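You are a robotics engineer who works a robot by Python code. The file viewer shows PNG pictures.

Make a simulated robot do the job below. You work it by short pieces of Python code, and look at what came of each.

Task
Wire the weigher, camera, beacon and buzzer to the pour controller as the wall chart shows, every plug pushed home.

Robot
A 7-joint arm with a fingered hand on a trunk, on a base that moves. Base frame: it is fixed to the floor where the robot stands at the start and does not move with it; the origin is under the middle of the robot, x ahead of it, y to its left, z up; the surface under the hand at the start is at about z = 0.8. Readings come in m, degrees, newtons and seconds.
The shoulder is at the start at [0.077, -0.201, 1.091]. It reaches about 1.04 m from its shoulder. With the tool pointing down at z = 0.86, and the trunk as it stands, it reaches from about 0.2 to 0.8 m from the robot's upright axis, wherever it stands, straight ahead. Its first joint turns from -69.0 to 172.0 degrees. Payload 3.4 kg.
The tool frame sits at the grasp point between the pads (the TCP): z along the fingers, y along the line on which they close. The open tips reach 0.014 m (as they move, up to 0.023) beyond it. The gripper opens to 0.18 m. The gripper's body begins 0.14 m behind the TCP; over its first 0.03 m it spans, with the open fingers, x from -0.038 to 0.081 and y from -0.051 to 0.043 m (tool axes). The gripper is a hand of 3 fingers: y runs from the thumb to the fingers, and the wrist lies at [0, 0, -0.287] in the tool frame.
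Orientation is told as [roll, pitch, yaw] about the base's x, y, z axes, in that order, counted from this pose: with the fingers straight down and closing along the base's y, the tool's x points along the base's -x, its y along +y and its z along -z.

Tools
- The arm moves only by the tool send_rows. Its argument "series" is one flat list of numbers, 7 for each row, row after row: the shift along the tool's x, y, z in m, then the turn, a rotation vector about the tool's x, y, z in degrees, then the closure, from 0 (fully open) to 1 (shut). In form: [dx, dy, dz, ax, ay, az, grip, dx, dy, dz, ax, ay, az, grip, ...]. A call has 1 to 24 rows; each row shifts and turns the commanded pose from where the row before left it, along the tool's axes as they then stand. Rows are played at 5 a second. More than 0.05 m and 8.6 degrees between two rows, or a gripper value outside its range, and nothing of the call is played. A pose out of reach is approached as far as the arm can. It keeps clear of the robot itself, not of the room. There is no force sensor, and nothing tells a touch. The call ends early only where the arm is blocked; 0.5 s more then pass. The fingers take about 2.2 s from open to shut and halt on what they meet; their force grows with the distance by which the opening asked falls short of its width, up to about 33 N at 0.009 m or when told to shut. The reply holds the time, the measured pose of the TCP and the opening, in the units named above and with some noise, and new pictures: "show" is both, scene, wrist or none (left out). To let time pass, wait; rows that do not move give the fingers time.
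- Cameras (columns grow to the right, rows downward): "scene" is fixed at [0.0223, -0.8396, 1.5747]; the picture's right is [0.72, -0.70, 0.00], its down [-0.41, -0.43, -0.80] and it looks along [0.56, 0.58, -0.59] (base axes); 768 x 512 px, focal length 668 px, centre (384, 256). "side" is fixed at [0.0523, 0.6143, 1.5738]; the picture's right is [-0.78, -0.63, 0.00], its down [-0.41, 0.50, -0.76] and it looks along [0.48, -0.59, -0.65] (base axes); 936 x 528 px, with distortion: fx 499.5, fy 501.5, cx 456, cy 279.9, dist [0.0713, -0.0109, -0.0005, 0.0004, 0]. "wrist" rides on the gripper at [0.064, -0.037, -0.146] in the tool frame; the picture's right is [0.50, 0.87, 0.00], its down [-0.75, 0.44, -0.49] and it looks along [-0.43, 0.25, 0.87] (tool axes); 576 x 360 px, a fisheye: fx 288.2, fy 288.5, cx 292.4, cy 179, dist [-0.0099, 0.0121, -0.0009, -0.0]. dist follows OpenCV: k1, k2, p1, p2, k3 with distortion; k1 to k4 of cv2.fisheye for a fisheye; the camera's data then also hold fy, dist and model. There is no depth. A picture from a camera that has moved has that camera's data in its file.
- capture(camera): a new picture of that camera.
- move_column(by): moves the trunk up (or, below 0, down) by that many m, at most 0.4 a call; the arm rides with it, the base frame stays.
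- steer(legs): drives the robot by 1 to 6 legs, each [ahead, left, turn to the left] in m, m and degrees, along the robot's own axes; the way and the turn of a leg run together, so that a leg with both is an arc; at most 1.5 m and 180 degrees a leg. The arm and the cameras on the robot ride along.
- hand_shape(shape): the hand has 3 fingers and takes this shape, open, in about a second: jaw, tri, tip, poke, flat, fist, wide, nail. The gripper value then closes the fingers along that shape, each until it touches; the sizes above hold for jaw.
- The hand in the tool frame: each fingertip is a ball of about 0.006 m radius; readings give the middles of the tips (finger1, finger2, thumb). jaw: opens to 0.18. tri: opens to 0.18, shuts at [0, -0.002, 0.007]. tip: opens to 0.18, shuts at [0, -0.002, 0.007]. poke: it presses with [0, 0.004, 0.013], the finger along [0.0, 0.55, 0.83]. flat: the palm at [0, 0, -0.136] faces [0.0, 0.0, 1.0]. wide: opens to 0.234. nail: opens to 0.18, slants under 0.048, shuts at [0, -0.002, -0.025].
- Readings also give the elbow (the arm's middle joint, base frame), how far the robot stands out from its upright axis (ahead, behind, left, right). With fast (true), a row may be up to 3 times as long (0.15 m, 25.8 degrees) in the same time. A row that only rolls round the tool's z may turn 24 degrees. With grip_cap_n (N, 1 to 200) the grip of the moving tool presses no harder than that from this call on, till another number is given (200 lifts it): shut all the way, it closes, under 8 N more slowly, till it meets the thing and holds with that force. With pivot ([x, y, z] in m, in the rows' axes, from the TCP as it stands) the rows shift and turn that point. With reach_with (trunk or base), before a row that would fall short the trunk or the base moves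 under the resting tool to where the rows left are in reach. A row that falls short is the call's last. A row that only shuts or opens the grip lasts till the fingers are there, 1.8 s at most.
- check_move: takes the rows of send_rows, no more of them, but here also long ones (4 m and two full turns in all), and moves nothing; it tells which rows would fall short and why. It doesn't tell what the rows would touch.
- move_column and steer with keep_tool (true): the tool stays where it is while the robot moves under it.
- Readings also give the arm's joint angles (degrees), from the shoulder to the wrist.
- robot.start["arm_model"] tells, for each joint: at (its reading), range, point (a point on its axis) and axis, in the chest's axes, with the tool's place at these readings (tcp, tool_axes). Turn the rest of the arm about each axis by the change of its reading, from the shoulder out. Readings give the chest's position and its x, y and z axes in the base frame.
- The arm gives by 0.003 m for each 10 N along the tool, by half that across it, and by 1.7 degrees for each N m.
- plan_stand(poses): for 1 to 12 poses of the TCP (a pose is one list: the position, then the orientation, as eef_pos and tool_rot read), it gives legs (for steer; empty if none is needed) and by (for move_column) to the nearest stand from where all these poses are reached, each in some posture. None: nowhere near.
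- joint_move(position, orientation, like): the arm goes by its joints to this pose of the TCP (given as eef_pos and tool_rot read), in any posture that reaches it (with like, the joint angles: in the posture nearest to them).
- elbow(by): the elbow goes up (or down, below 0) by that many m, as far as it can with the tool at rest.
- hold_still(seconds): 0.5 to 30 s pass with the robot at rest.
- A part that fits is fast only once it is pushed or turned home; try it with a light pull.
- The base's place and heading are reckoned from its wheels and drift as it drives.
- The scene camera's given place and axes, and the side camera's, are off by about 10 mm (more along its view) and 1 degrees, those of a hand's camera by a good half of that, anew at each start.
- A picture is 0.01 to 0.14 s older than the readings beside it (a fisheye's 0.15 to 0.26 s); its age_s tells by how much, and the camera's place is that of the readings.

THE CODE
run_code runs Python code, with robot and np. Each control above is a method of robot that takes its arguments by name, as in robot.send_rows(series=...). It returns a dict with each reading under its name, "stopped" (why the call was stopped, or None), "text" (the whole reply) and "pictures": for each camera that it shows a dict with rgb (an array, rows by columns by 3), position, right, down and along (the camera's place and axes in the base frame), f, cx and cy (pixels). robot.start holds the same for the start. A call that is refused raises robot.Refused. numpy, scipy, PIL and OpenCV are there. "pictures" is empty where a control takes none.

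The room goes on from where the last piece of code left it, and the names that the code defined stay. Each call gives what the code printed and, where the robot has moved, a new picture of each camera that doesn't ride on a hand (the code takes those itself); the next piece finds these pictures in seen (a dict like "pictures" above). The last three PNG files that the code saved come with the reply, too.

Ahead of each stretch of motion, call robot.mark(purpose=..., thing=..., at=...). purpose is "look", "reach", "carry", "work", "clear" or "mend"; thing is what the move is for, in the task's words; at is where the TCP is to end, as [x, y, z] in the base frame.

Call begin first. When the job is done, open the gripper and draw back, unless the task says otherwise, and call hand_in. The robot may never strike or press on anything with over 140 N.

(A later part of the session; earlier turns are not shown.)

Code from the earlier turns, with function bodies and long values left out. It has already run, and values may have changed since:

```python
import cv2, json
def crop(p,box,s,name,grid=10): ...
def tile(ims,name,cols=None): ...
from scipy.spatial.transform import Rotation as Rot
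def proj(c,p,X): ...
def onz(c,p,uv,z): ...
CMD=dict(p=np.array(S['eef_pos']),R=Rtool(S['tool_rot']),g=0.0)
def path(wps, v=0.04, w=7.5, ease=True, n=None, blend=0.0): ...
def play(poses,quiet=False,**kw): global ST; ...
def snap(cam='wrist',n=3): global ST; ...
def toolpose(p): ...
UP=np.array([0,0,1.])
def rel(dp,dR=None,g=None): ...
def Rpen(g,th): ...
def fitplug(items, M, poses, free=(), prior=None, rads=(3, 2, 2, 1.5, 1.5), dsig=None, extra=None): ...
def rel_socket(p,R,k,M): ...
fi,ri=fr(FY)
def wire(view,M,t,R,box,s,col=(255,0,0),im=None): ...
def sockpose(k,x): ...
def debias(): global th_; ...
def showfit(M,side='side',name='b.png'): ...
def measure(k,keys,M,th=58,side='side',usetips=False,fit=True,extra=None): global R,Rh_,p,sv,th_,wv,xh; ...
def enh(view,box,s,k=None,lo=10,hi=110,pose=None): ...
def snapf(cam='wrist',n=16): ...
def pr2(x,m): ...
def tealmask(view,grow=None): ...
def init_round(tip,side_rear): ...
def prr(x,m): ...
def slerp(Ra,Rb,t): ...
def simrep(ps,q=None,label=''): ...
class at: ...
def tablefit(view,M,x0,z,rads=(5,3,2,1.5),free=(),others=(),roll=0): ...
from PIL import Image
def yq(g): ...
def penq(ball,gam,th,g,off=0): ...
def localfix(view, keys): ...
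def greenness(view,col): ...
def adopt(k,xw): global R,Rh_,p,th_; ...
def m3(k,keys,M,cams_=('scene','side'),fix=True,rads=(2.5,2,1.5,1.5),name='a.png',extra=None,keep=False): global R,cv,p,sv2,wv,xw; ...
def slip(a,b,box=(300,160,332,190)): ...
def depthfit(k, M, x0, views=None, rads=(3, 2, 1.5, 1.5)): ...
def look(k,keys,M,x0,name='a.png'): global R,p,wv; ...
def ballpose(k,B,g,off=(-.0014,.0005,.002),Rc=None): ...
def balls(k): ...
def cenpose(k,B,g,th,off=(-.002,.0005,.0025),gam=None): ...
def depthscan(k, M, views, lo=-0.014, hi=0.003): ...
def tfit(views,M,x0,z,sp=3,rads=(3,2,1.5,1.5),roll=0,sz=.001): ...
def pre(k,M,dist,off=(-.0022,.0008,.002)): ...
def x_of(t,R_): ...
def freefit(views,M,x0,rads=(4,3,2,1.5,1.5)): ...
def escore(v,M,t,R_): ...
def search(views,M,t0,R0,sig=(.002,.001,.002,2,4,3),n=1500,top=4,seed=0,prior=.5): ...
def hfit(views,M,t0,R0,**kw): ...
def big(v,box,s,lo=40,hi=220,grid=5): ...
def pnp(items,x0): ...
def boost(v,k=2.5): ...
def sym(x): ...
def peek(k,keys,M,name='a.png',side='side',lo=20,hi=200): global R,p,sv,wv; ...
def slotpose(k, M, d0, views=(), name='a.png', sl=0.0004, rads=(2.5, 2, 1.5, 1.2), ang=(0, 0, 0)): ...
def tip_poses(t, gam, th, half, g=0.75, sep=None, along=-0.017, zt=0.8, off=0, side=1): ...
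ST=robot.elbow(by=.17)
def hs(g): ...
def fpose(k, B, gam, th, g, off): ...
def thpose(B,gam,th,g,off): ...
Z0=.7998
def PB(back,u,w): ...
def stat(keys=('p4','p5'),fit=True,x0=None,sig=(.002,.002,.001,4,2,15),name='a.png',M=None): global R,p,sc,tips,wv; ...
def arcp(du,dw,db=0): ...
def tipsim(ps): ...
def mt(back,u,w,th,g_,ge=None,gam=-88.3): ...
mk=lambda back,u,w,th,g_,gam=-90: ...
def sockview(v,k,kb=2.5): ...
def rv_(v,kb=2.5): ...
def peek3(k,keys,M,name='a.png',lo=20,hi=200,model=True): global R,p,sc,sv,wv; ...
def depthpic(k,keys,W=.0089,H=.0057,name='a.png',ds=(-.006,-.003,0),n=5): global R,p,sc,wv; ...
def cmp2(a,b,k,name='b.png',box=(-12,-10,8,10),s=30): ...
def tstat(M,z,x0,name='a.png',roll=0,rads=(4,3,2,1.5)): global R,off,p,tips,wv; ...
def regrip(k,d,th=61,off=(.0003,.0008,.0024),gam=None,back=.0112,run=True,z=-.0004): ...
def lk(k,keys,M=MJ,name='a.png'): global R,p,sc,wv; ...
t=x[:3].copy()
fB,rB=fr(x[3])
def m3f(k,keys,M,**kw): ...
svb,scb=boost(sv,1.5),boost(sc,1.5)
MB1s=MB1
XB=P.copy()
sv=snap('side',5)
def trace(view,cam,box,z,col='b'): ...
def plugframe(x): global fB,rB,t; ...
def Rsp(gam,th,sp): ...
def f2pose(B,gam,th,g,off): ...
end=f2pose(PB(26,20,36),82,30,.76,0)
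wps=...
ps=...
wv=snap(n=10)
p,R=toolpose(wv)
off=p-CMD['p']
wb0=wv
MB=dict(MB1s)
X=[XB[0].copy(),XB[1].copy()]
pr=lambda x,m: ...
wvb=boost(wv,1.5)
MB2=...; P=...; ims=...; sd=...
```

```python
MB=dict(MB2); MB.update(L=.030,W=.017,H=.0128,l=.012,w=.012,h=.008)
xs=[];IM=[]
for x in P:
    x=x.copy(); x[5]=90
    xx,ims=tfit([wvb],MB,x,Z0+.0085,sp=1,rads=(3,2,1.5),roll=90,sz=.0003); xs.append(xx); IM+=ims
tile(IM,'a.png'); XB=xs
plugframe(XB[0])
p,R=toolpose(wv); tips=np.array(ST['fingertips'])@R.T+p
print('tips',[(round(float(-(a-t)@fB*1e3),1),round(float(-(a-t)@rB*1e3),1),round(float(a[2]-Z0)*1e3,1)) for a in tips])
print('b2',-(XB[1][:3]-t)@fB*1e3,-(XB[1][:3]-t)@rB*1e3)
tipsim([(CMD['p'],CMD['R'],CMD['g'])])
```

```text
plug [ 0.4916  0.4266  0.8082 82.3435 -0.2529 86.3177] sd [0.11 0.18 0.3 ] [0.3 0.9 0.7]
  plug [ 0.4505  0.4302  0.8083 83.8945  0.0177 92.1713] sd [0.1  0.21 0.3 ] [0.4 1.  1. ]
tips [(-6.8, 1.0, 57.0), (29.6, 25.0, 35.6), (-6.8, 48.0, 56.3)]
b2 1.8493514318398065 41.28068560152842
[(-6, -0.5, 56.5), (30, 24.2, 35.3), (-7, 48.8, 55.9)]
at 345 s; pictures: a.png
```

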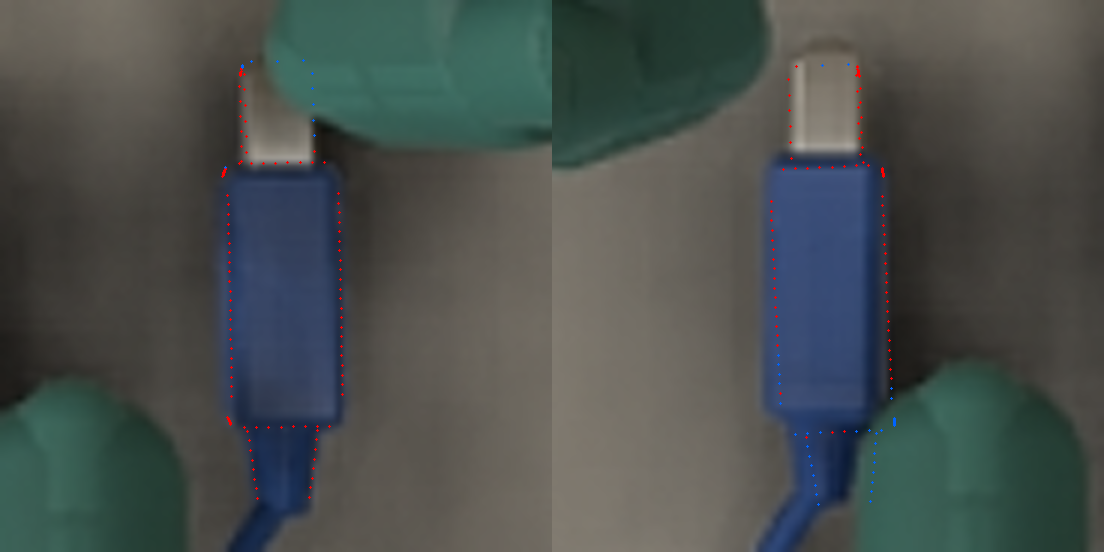

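```python
G=82.3
ps=path([f2pose(PB(16,20,26),G,30,.76,off),f2pose(PB(12,19,14.5),G,30,.76,off)],v=.009,n=5); simrep(ps); tipsim(ps[-1:])
robot.mark(purpose='reach',thing='blue plug, to roll it flat',at=[float(x) for x in ps[-1][0]])
play(ps)
def st2(name='a.png'):
    global wv,p,R,tips,off,sv
    wv=snap(n=6); p,R=toolpose(wv); off=p-CMD['p']; tips=np.array(ST['fingertips'])@R.T+p; sv=snap('side',6)
    print('off',off,'tips',[(round(float(-(a-t)@fB*1e3),1),round(float(-(a-t)@rB*1e3),1),round(float(a[2]-Z0)*1e3,1)) for a in tips])
    im=crop(wv,(220,130,380,290),6,None,0)
    for a in tips:
        u=proj('wrist',wv,a)[0]; cv2.circle(im,tuple(((u-[220,130]+.5)*6).astype(int)),4,(255,0,0),-1)
    tile([im,crop(sv,(270,420,380,520),8,None,0)],name)
st2()
```

```text
5 rows end [100. -16. -90.  65. -90.  60. -61.] elb [ 0.44 -0.06  1.09] low 1.09 marg [ 68.   7.  57.  63.  74.  54. 111.] err 0.0 dq 2.0
[(-25, -5.5, 35.7), (12, 19.0, 14.5), (-25, 43.7, 35.1)]
t 347.1 pos [0.4777, 0.4413, 0.8359] rot [-16.3, 25.2, -131.5] w 0.0419 stop None
  tips [[0.0244, 0.0133, 0.0066], [-0.0241, 0.0143, 0.0072], [0.0, -0.0269, 0.0071]] q [100.3, -17.2, -89.8, 64.0, -90.1, 60.4, -61.1]
  err mm [-0.8705  2.9692  0.4409] deg [-0.23  0.44 -0.02]
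off [-0.0018  0.0033  0.0016] tips [(-28.7, -7.0, 38.6), (7.8, 16.6, 17.1), (-28.2, 40.0, 37.9)]
at 347 s; pictures: scene, side, a.png
```

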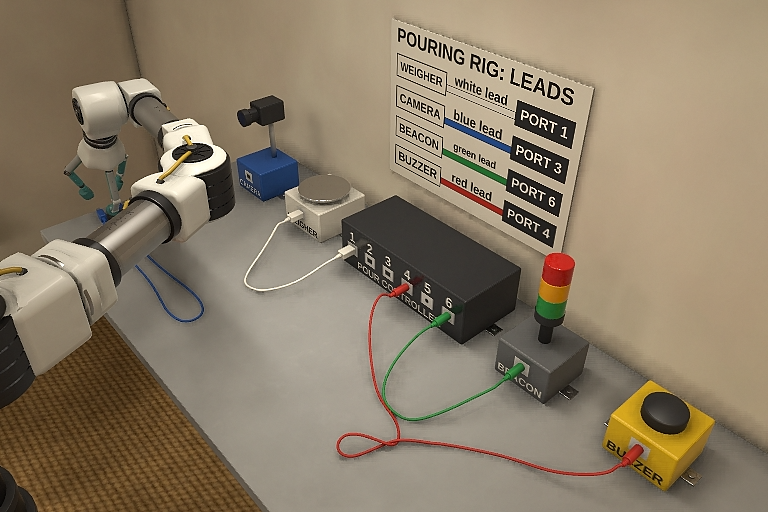

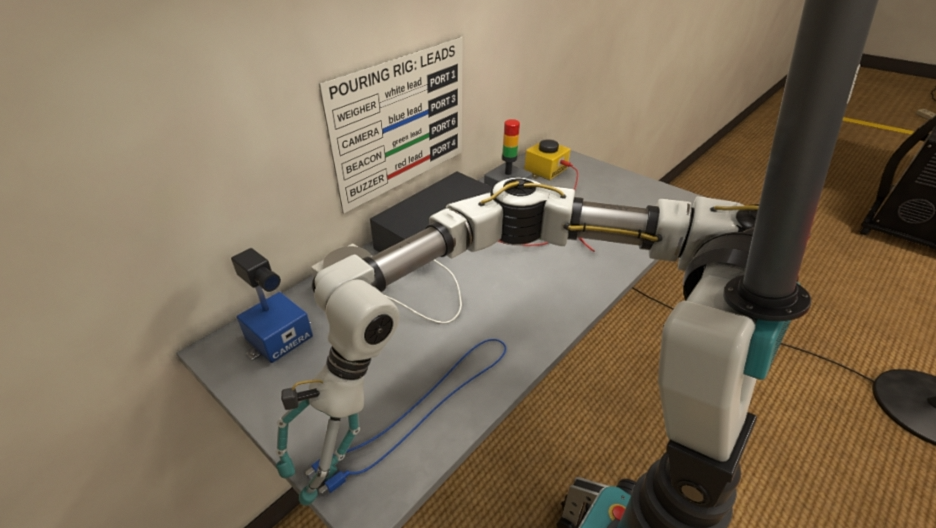

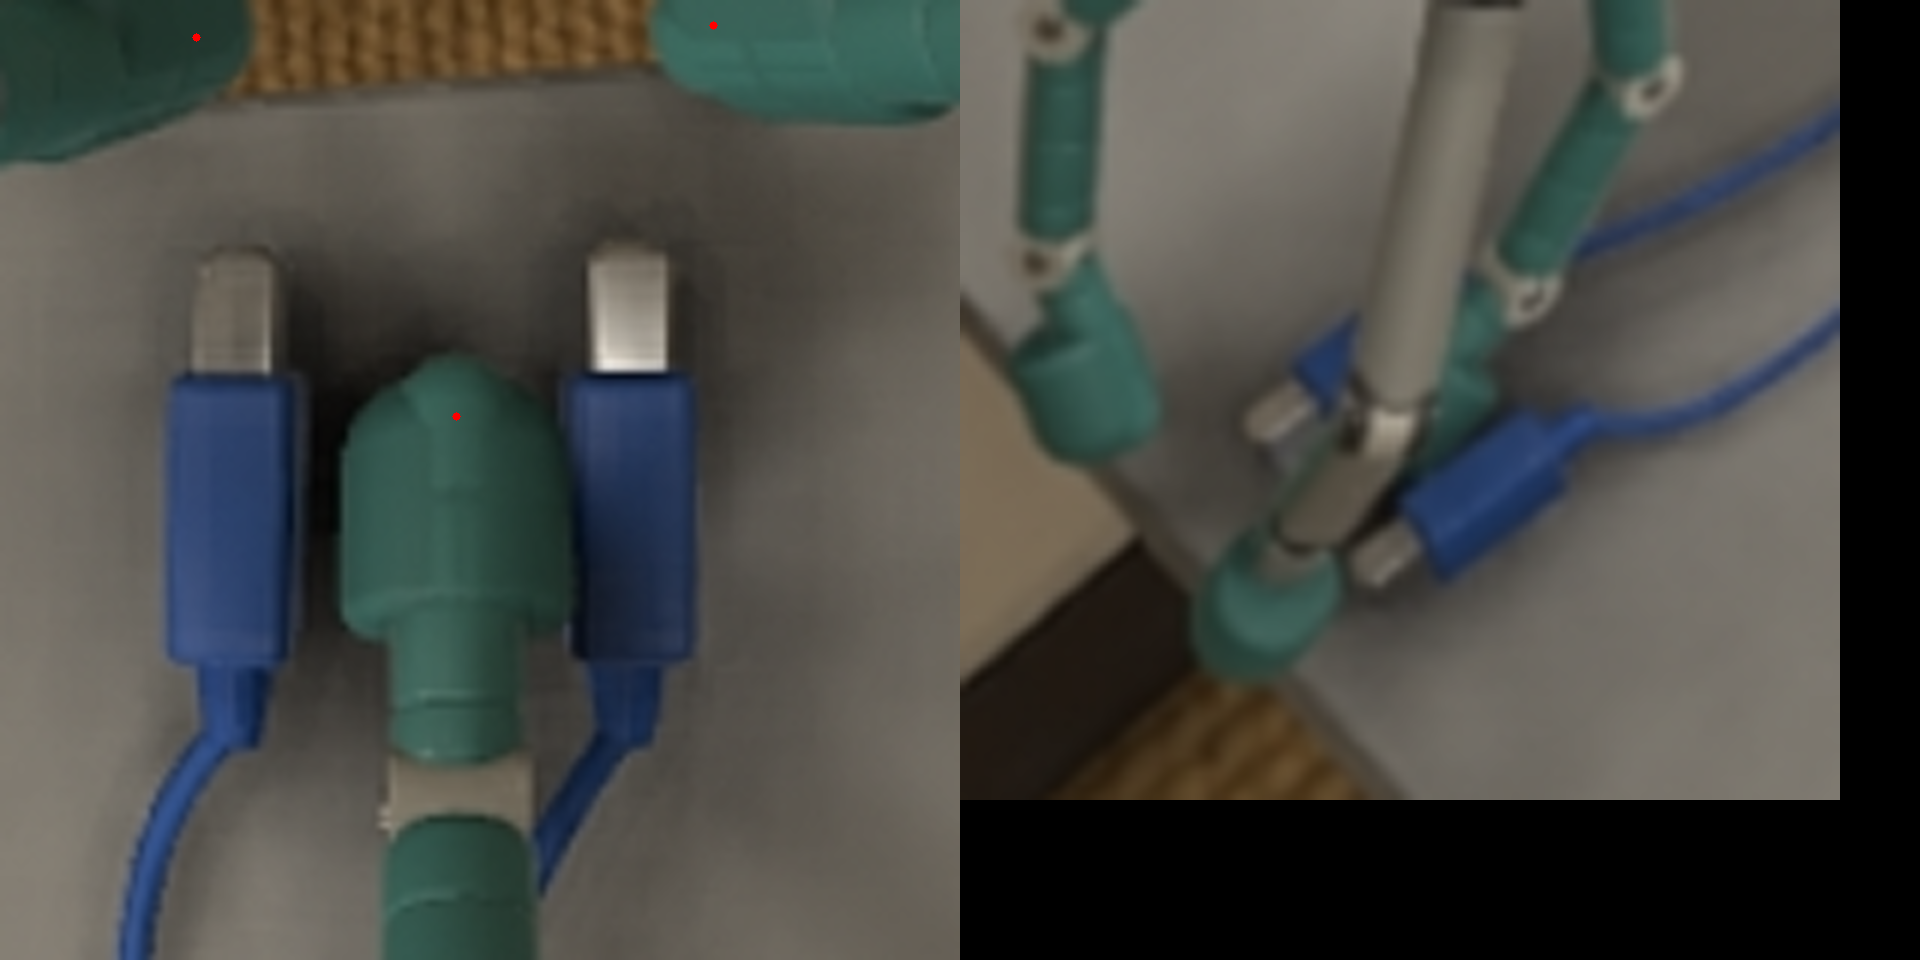

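```python
wb1=wv
def fit2(v,X,rolls=(90,90),zs=(.0085,.0085),name='a.png',rads=(5,3,2,1.5),M=None):
    out=[];IM=[]
    for x,ro,z in zip(X,rolls,zs):
        x=np.array(x); x[5]=ro; x[4]=0; x[2]=Z0+z
        pr=lambda x,m:np.r_[x[4]/.5,(x[5]-ro)/.3,(x[2]-Z0-z)/.0004]
        Pp,_,sd,ims=fitplug([(boost(v,1.5),0)],M or MB,[x],prior=pr,rads=rads); print(Pp[0].round(4)); out.append(Pp[0]); IM+=ims
    tile(IM,name); return out
X0=[XB[0]+np.r_[.003*fB,0,0,0],np.r_[XB[1][:3]+.003*fB,80.5,0,90]]
Xn=fit2(wv,X0)
pr=lambda x,m:np.r_[x[4]/.5,(x[5]-90)/.3,(x[2]-Z0-m['W']/2)/.002,x[10]/.5,(x[11]-90)/.3,(x[8]-x[2])/.0002]
Pq,MB3,sd,ims=fitplug([(boost(wb1,1.5),0),(boost(wb1,1.5),1),(boost(wb0,1.5),0),(boost(wb0,1.5),1)],MB,Xn,free=('L','H','l','h'),prior=pr,rads=(5,3,2,1.5,1.5),dsig=.002)
print(Pq.round(4),{k:(round(float(v)*1e3,2) if not isinstance(v,str) else v) for k,v in MB3.items()}); tile(ims,'b.png',4)
```

```text
[ 0.4926  0.4222  0.8081 82.836   0.206  89.9678]
[ 0.453   0.4349  0.8084 81.0783  0.1168 89.8983]
[[ 0.4918  0.4243  0.8097 82.4435  0.2307 89.52  ]
 [ 0.4516  0.431   0.8097 80.8681  0.1946 90.1207]] {'kind': 'box', 'L': 28.74, 'W': 17.0, 'H': 13.17, 'rb': 0.51, 'l': 11.38, 'w': 12.0, 'h': 7.41, 'Lr': 10.0, 'r0': 4.3, 'r1': 2.95}
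at 347 s; pictures: a.png
```

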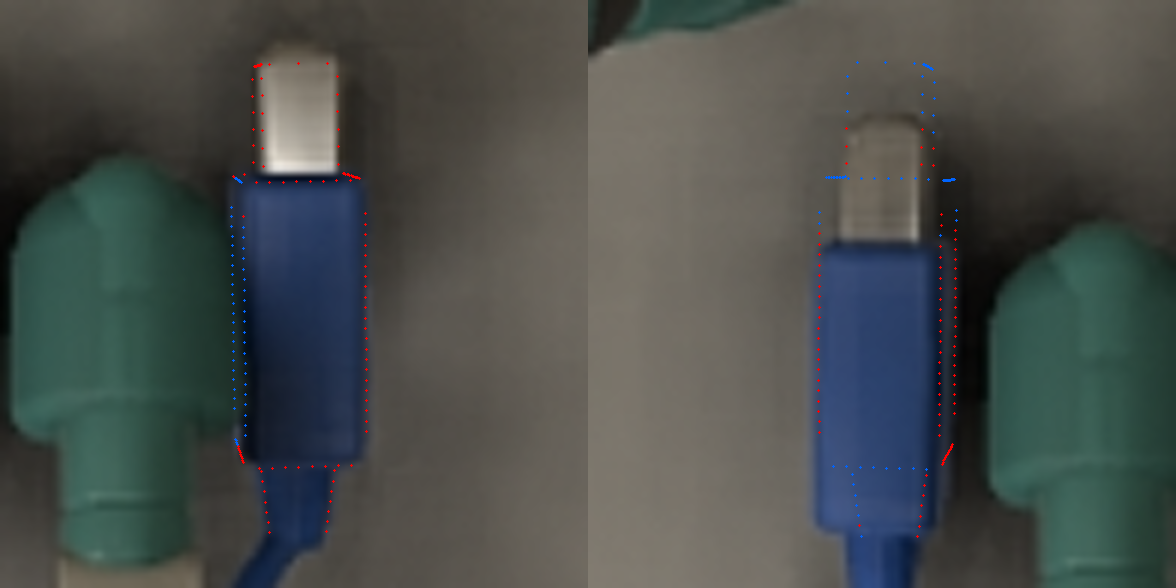

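```python
XB=[Xn[0],np.r_[Pq[1][:3]+(Xn[0][:3]-Pq[0][:3]),Pq[1][3:]]]; plugframe(XB[0])
arc=[(.5,.8),(3,3.2),(5.7,5),(8.5,6.3),(12,7.5),(15.5,7.8),(19,7.6),(21,7.4)]
ps=[rel(rB*a*1e-3+UP*b*1e-3) for a,b in arc]; simrep(ps)
robot.mark(purpose='work',thing='roll the blue plug onto its broad side',at=[float(x) for x in ps[-1][0]])
play(ps); st2()
```

```text
8 rows end [100. -16. -89.  62. -89.  61. -65.] elb [ 0.44 -0.06  1.09] low 1.09 marg [ 70.   7.  57.  60.  74.  54. 107.] err 0.0 dq 1.0
t 349.0 pos [0.4973, 0.4366, 0.8446] rot [-16.3, 25.2, -131.6] w 0.0419 stop None
  tips [[0.0244, 0.0133, 0.0066], [-0.0241, 0.0143, 0.0072], [0.0, -0.0269, 0.0071]] q [100.4, -16.9, -88.8, 61.4, -88.8, 61.3, -64.5]
  err mm [-2.1065  0.8882  1.7409] deg [-0.23  0.44 -0.12]
off [-0.0019  0.0007  0.0014] tips [(-30.3, -27.0, 45.7), (6.1, -3.1, 24.3), (-30.1, 20.0, 45.1)]
at 349 s; pictures: scene, side, a.png
```

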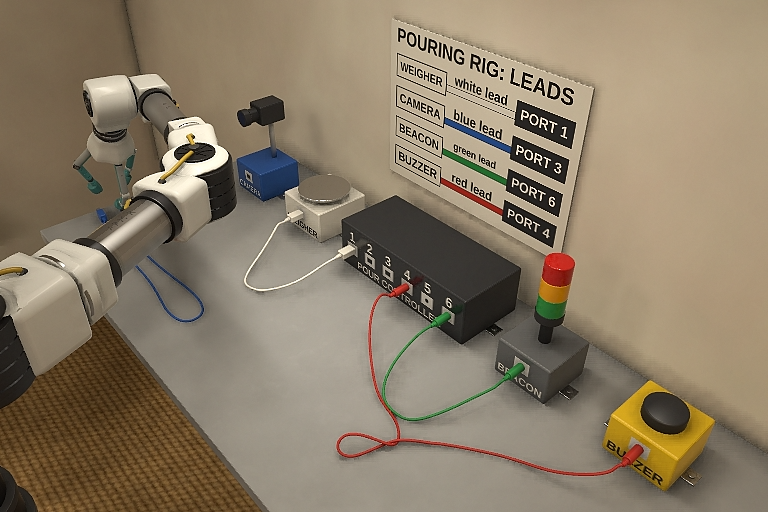

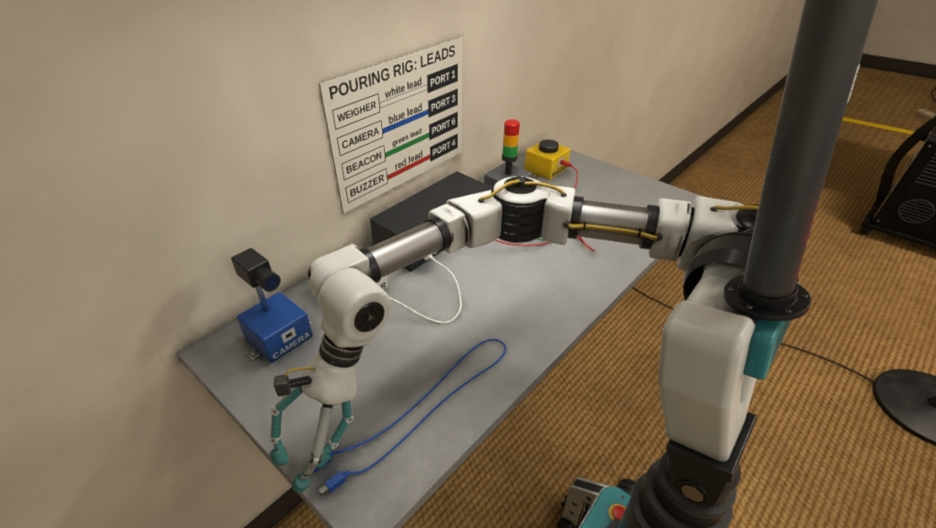

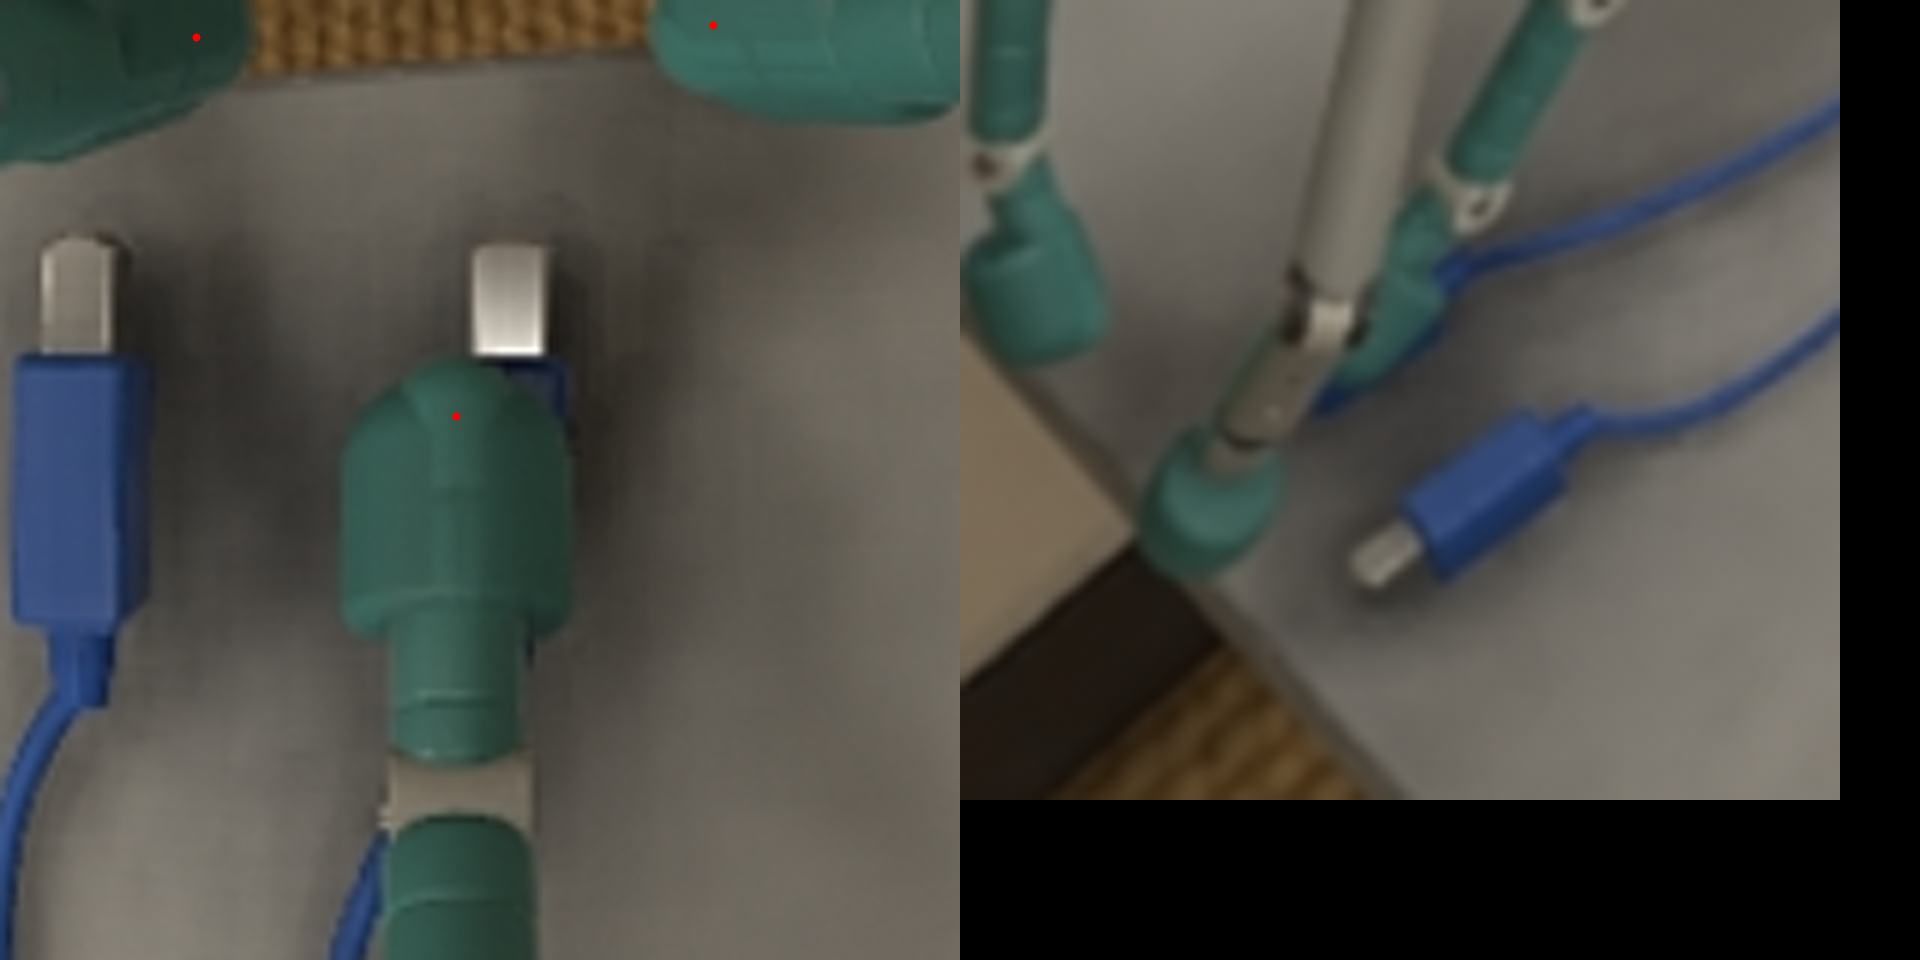

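```python
wb2=wv
for v,pts in ((wb1,((630,372),(628,250),(233,375),(235,255))),(wb2,((509,355),(511,245),(78,353),(79,243)))):
    for q in pts:
        uv=np.array(q)/6-.5+[220,130]; a=onz('wrist',v,uv,Z0+.0145); print(a.round(4),round(-(a-t)@fB*1e3,1),round(-(a-t)@rB*1e3,1))
print([ (np.array(r['eef_pos'])) for r in wb2['rd']][:2])
```

```text
[0.4926 0.4228 0.8143] -0.6 0.1
[0.4942 0.4353 0.8143] -13.2 0.1
[0.4517 0.4283 0.8143] -1.0 41.4
[0.4537 0.4406 0.8143] -13.5 40.9
[0.5014 0.4208 0.8143] 0.3 -8.9
[0.5033 0.4324 0.8143] -11.5 -9.3
[0.4549 0.4275 0.8143] -0.6 38.1
[0.4567 0.4394 0.8143] -12.6 37.8
Traceback (most recent call last):
  File "code268", line 5, in <module>
    print([ (np.array(r['eef_pos'])) for r in wb2['rd']][:2])
                      ~^^^^^^^^^^^
KeyError: 'eef_pos'
at 349 s; pictures: none, as the robot has not moved
```

```python
m=lambda l,b,u:rel((-rB*l-fB*b+UP*u)*1e-3)
ps=[m(2,0,1.5),m(10,1,1.5),m(19,2.5,-1),m(21.5,4,-7),m(20,4,-11.3),m(16,4,-11.5),m(12.5,4,-11.5)]; simrep(ps)
robot.mark(purpose='mend',thing='blue plug that slid instead of rolling',at=[float(x) for x in ps[-1][0]])
play(ps); st2(); wb3=wv
```

```text
7 rows end [100. -15. -90.  65. -90.  60. -63.] elb [ 0.44 -0.06  1.08] low 1.08 marg [ 70.   7.  57.  60.  73.  54. 107.] err 0.0 dq 2.0
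t 350.8 pos [0.485, 0.4347, 0.8327] rot [-16.3, 25.2, -131.5] w 0.0423 stop None
  tips [[0.0244, 0.0133, 0.0066], [-0.0241, 0.0143, 0.0072], [0.0, -0.0269, 0.0071]] q [99.8, -16.2, -89.9, 64.4, -90.1, 60.2, -61.9]
  err mm [-1.5053  1.3981  1.3409] deg [-0.23  0.44 -0.02]
off [-0.0014  0.0005 -0.0005] tips [(-26.2, -15.0, 32.4), (10.2, 8.9, 10.9), (-26.0, 32.0, 31.7)]
at 351 s; pictures: scene, side, a.png
```

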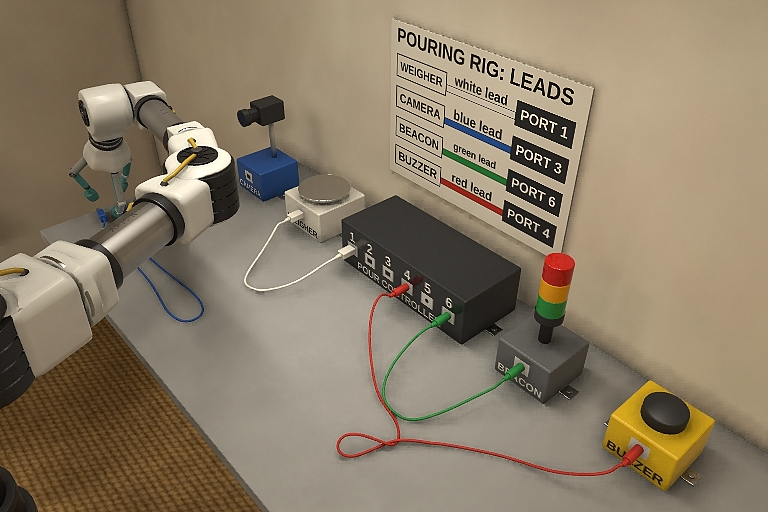

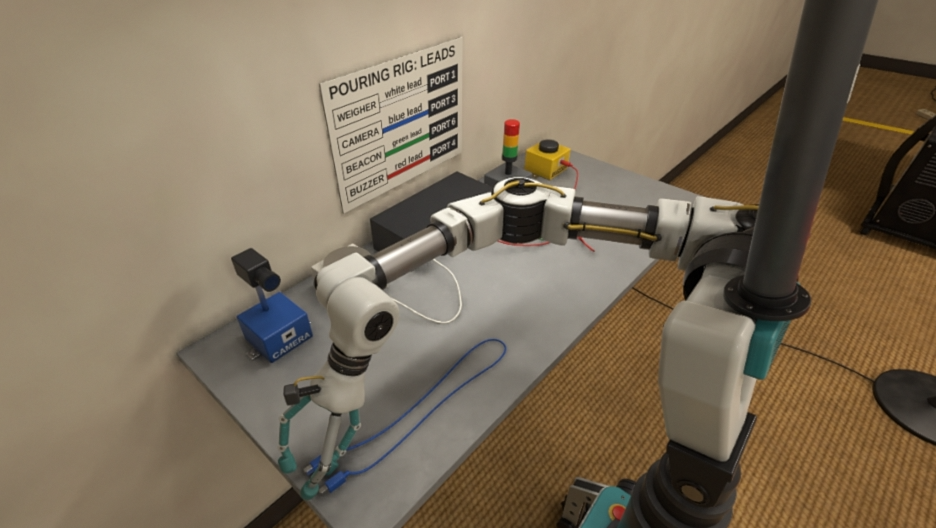

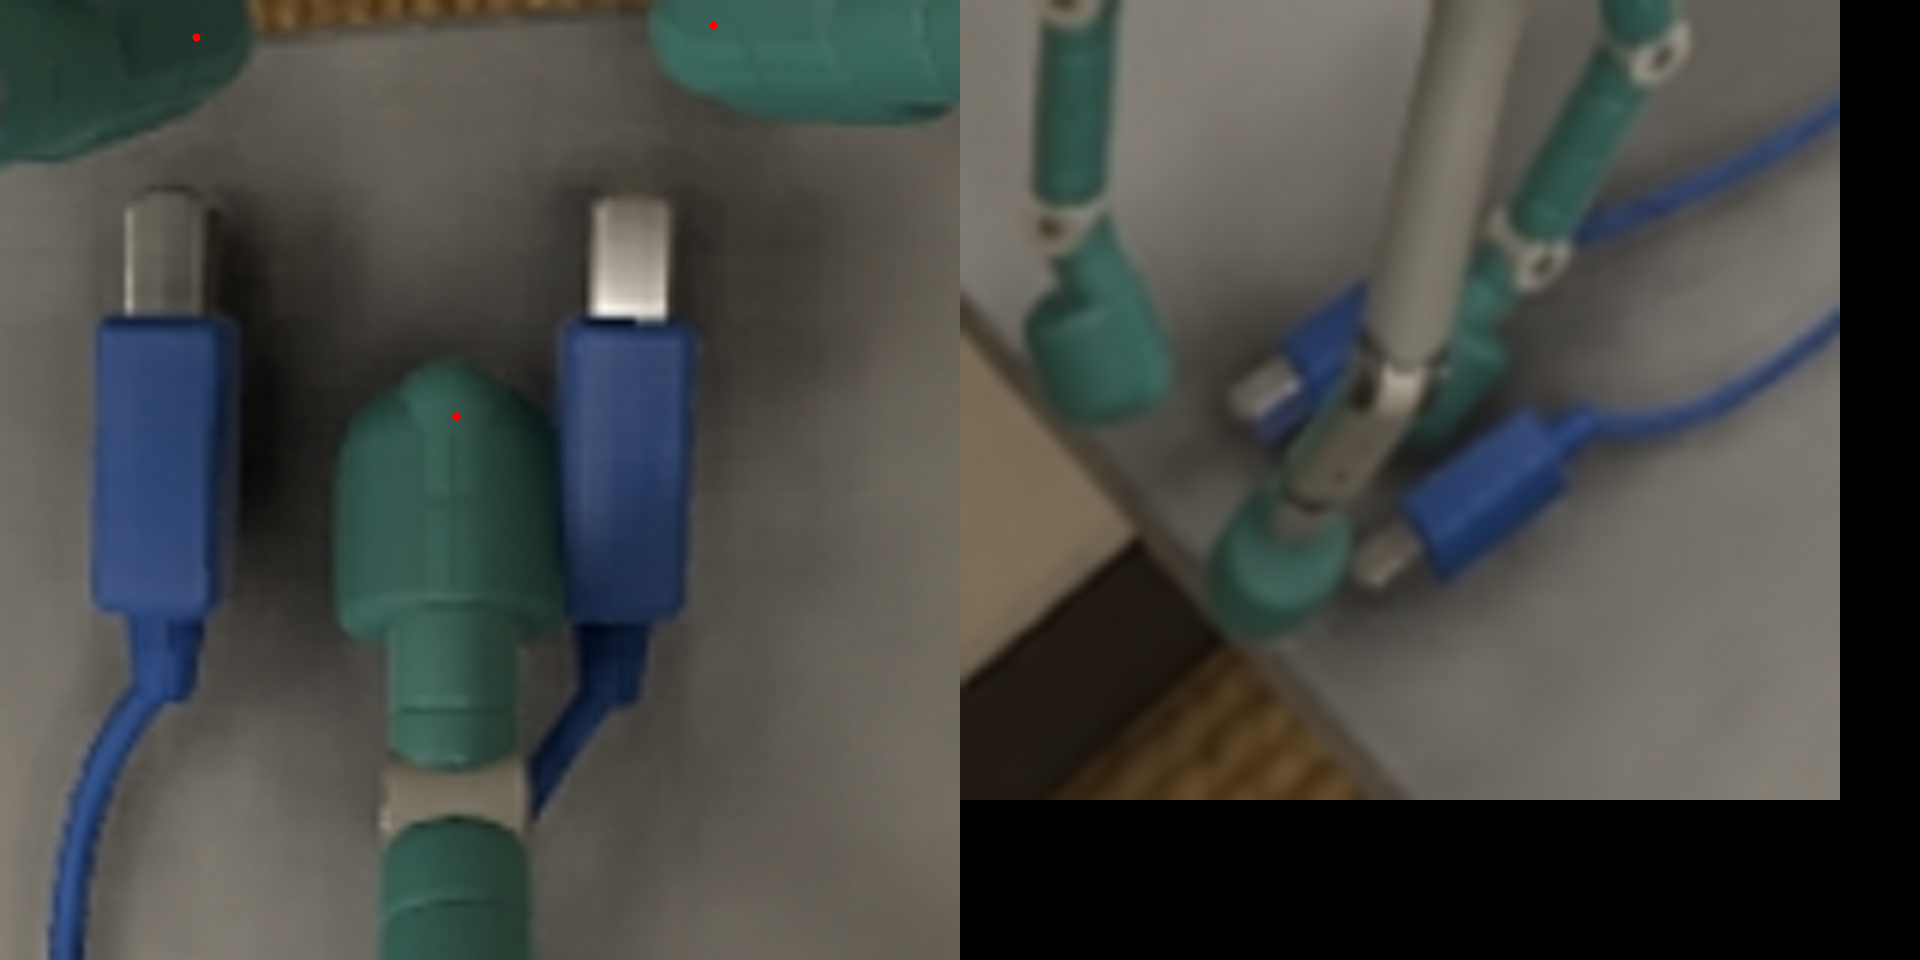

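```python
for q in ((629,320),(633,200),(165,317),(166,196)):
    uv=np.array(q)/6-.5+[220,130]; a=onz('wrist',wv,uv,Z0+.0145); print(a.round(4),round(-(a-t)@fB*1e3,1),round(-(a-t)@rB*1e3,1))
# fit b2 (never moved) in each view with free height
for v in (wb0,wb1,wb2,wb3):
    best=None
    for dl in (-3,0,3):
      for db in (-3,0,3):
        x=np.r_[XB[1][:3]+(dl*rB+db*fB)*1e-3,81,0,90]
        pr=lambda x,m:np.r_[x[4]/.3,(x[5]-90)/.3,(x[2]-Z0-.0085)/.004]
        Pp,_,sd,ims=fitplug([(boost(v,1.5),0)],MB,[x],prior=pr,rads=(3,2,1.5))
        sc_=np.sum(1/sd[:2])
        if best is None or sc_>best[0]: best=(sc_,Pp[0],sd,ims)
    print(best[1].round(4),(best[2][:3]*1e3).round(1), toolpose(v)[0].round(4))
tile([crop(v,(265,180,330,260),9,None,0) for v in (wb1,wb2,wb3)],'a.png')
```

```text
[0.501  0.4205 0.8143] 0.6 -8.5
[0.5031 0.4323 0.8143] -11.4 -9.1
[0.4549 0.4274 0.8143] -0.4 38.1
[0.4567 0.4394 0.8143] -12.6 37.8
[ 0.4503  0.4325  0.8015 84.2071  0.0261 90.3239] [0.1 0.1 1.3] [0.4657 0.4212 0.8555]
[ 0.4501  0.4284  0.8012 81.1657  0.1074 90.3237] [0.2 0.1 1.1] [0.4767 0.4416 0.8371]
[ 0.4519  0.4282  0.8182 81.3659  0.1237 90.0206] [0.3 0.1 1.4] [0.4975 0.4364 0.8442]
[ 0.4542  0.4272  0.8061 79.9954  0.0921 89.6697] [0.2 0.1 0.9] [0.4851 0.4338 0.8309]
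at 351 s; pictures: a.png
```

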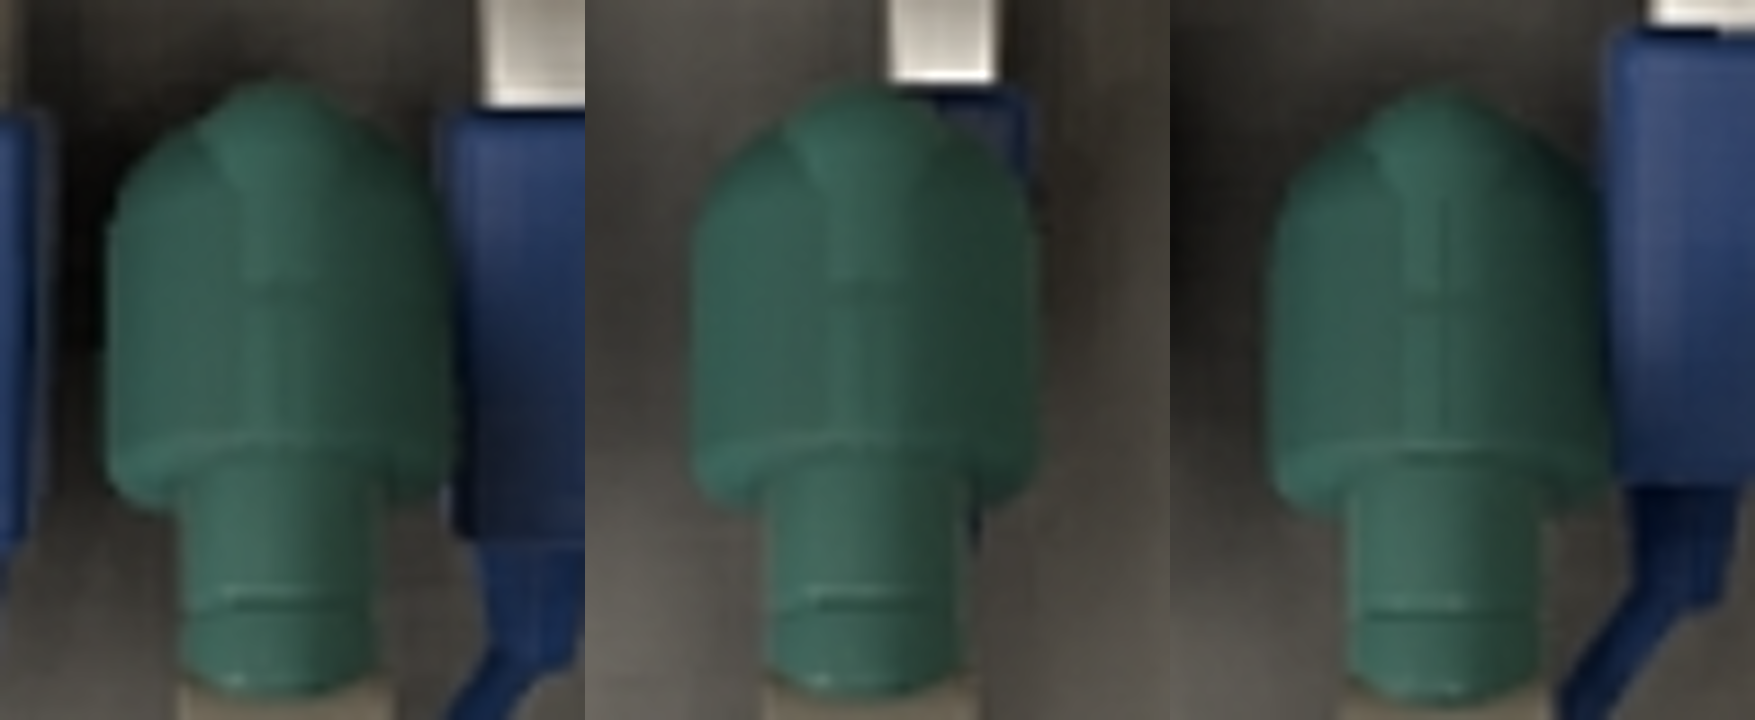

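```python
arc=[(1,1.5),(3.3,3.3),(5.8,5),(8.3,6.6),(10.5,8)]
ps=[rel(rB*a*1e-3+UP*b*1e-3) for a,b in arc]
robot.mark(purpose='work',thing='roll the blue plug onto its broad side',at=[float(x) for x in CMD['p']+rB*.025+UP*.011])
play(ps); st2(); wb4=wv
```

```text
t 352.2 pos [0.4952, 0.4334, 0.8398] rot [-16.3, 25.2, -131.6] w 0.0423 stop None
  tips [[0.0244, 0.0133, 0.0066], [-0.0241, 0.0143, 0.0072], [0.0, -0.0269, 0.0071]] q [100.1, -16.3, -89.1, 62.4, -89.1, 61.0, -64.1]
  err mm [-1.7233  1.4075  0.4409] deg [-0.23  0.44 -0.12]
off [-0.0004  0.0012  0.0007] tips [(-27.0, -26.5, 41.6), (9.3, -2.5, 20.1), (-26.9, 20.6, 40.9)]
at 352 s; pictures: scene, side, a.png
```

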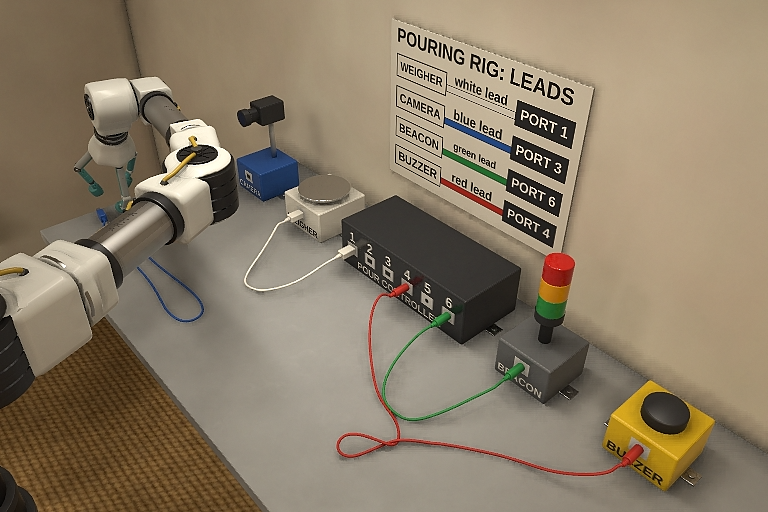

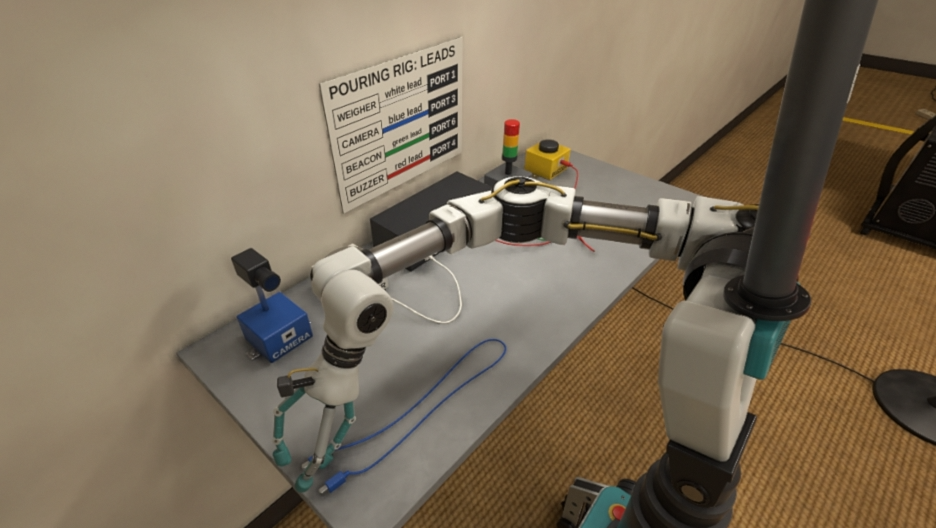

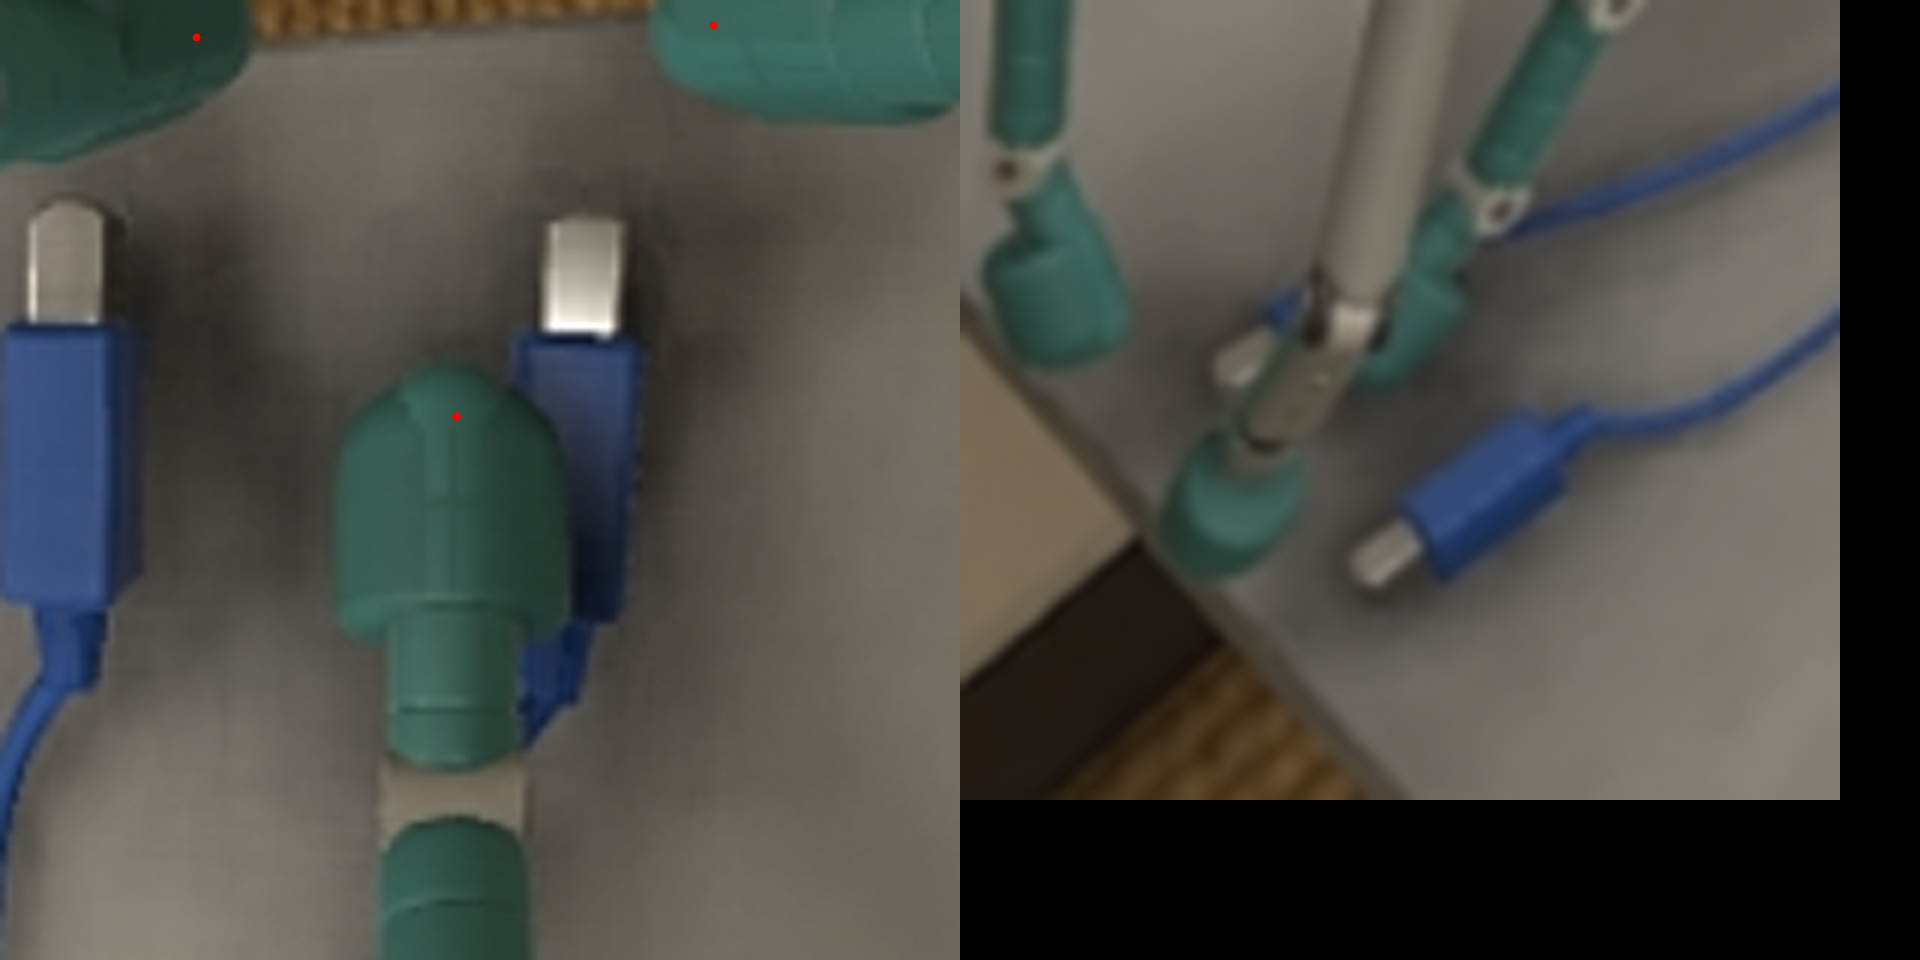

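```python
ps=[m(0,1,4.5),m(-3,3,7.5),m(-10,5,7.5),m(-15.5,5,7),m(-16.2,5,4.5),m(-16.2,5,2.3)]; simrep(ps)
robot.mark(purpose='mend',thing='blue plug that slid instead of rolling',at=[float(x) for x in ps[-1][0]])
play(ps); st2(); wb5=wv
```

```text
6 rows end [100. -14. -89.  62. -89.  61. -67.] elb [ 0.44 -0.07  1.08] low 1.08 marg [ 70.   8.  58.  60.  75.  54. 105.] err 0.0 dq 1.0
t 354.0 pos [0.5106, 0.4262, 0.8432] rot [-16.2, 25.2, -131.5] w 0.0423 stop None
  tips [[0.0244, 0.0133, 0.0066], [-0.023, 0.0136, 0.0066], [0.0, -0.0269, 0.0071]] q [100.0, -15.3, -88.6, 61.3, -88.4, 61.5, -66.4]
  err mm [-1.7733  1.1888  1.5409] deg [-0.29  0.37 -0.07]
off [-0.0019  0.0006  0.0033] tips [(-21.1, -41.2, 46.5), (14.4, -17.2, 26.2), (-21.1, 5.8, 45.7)]
at 354 s; pictures: scene, side, a.png
```

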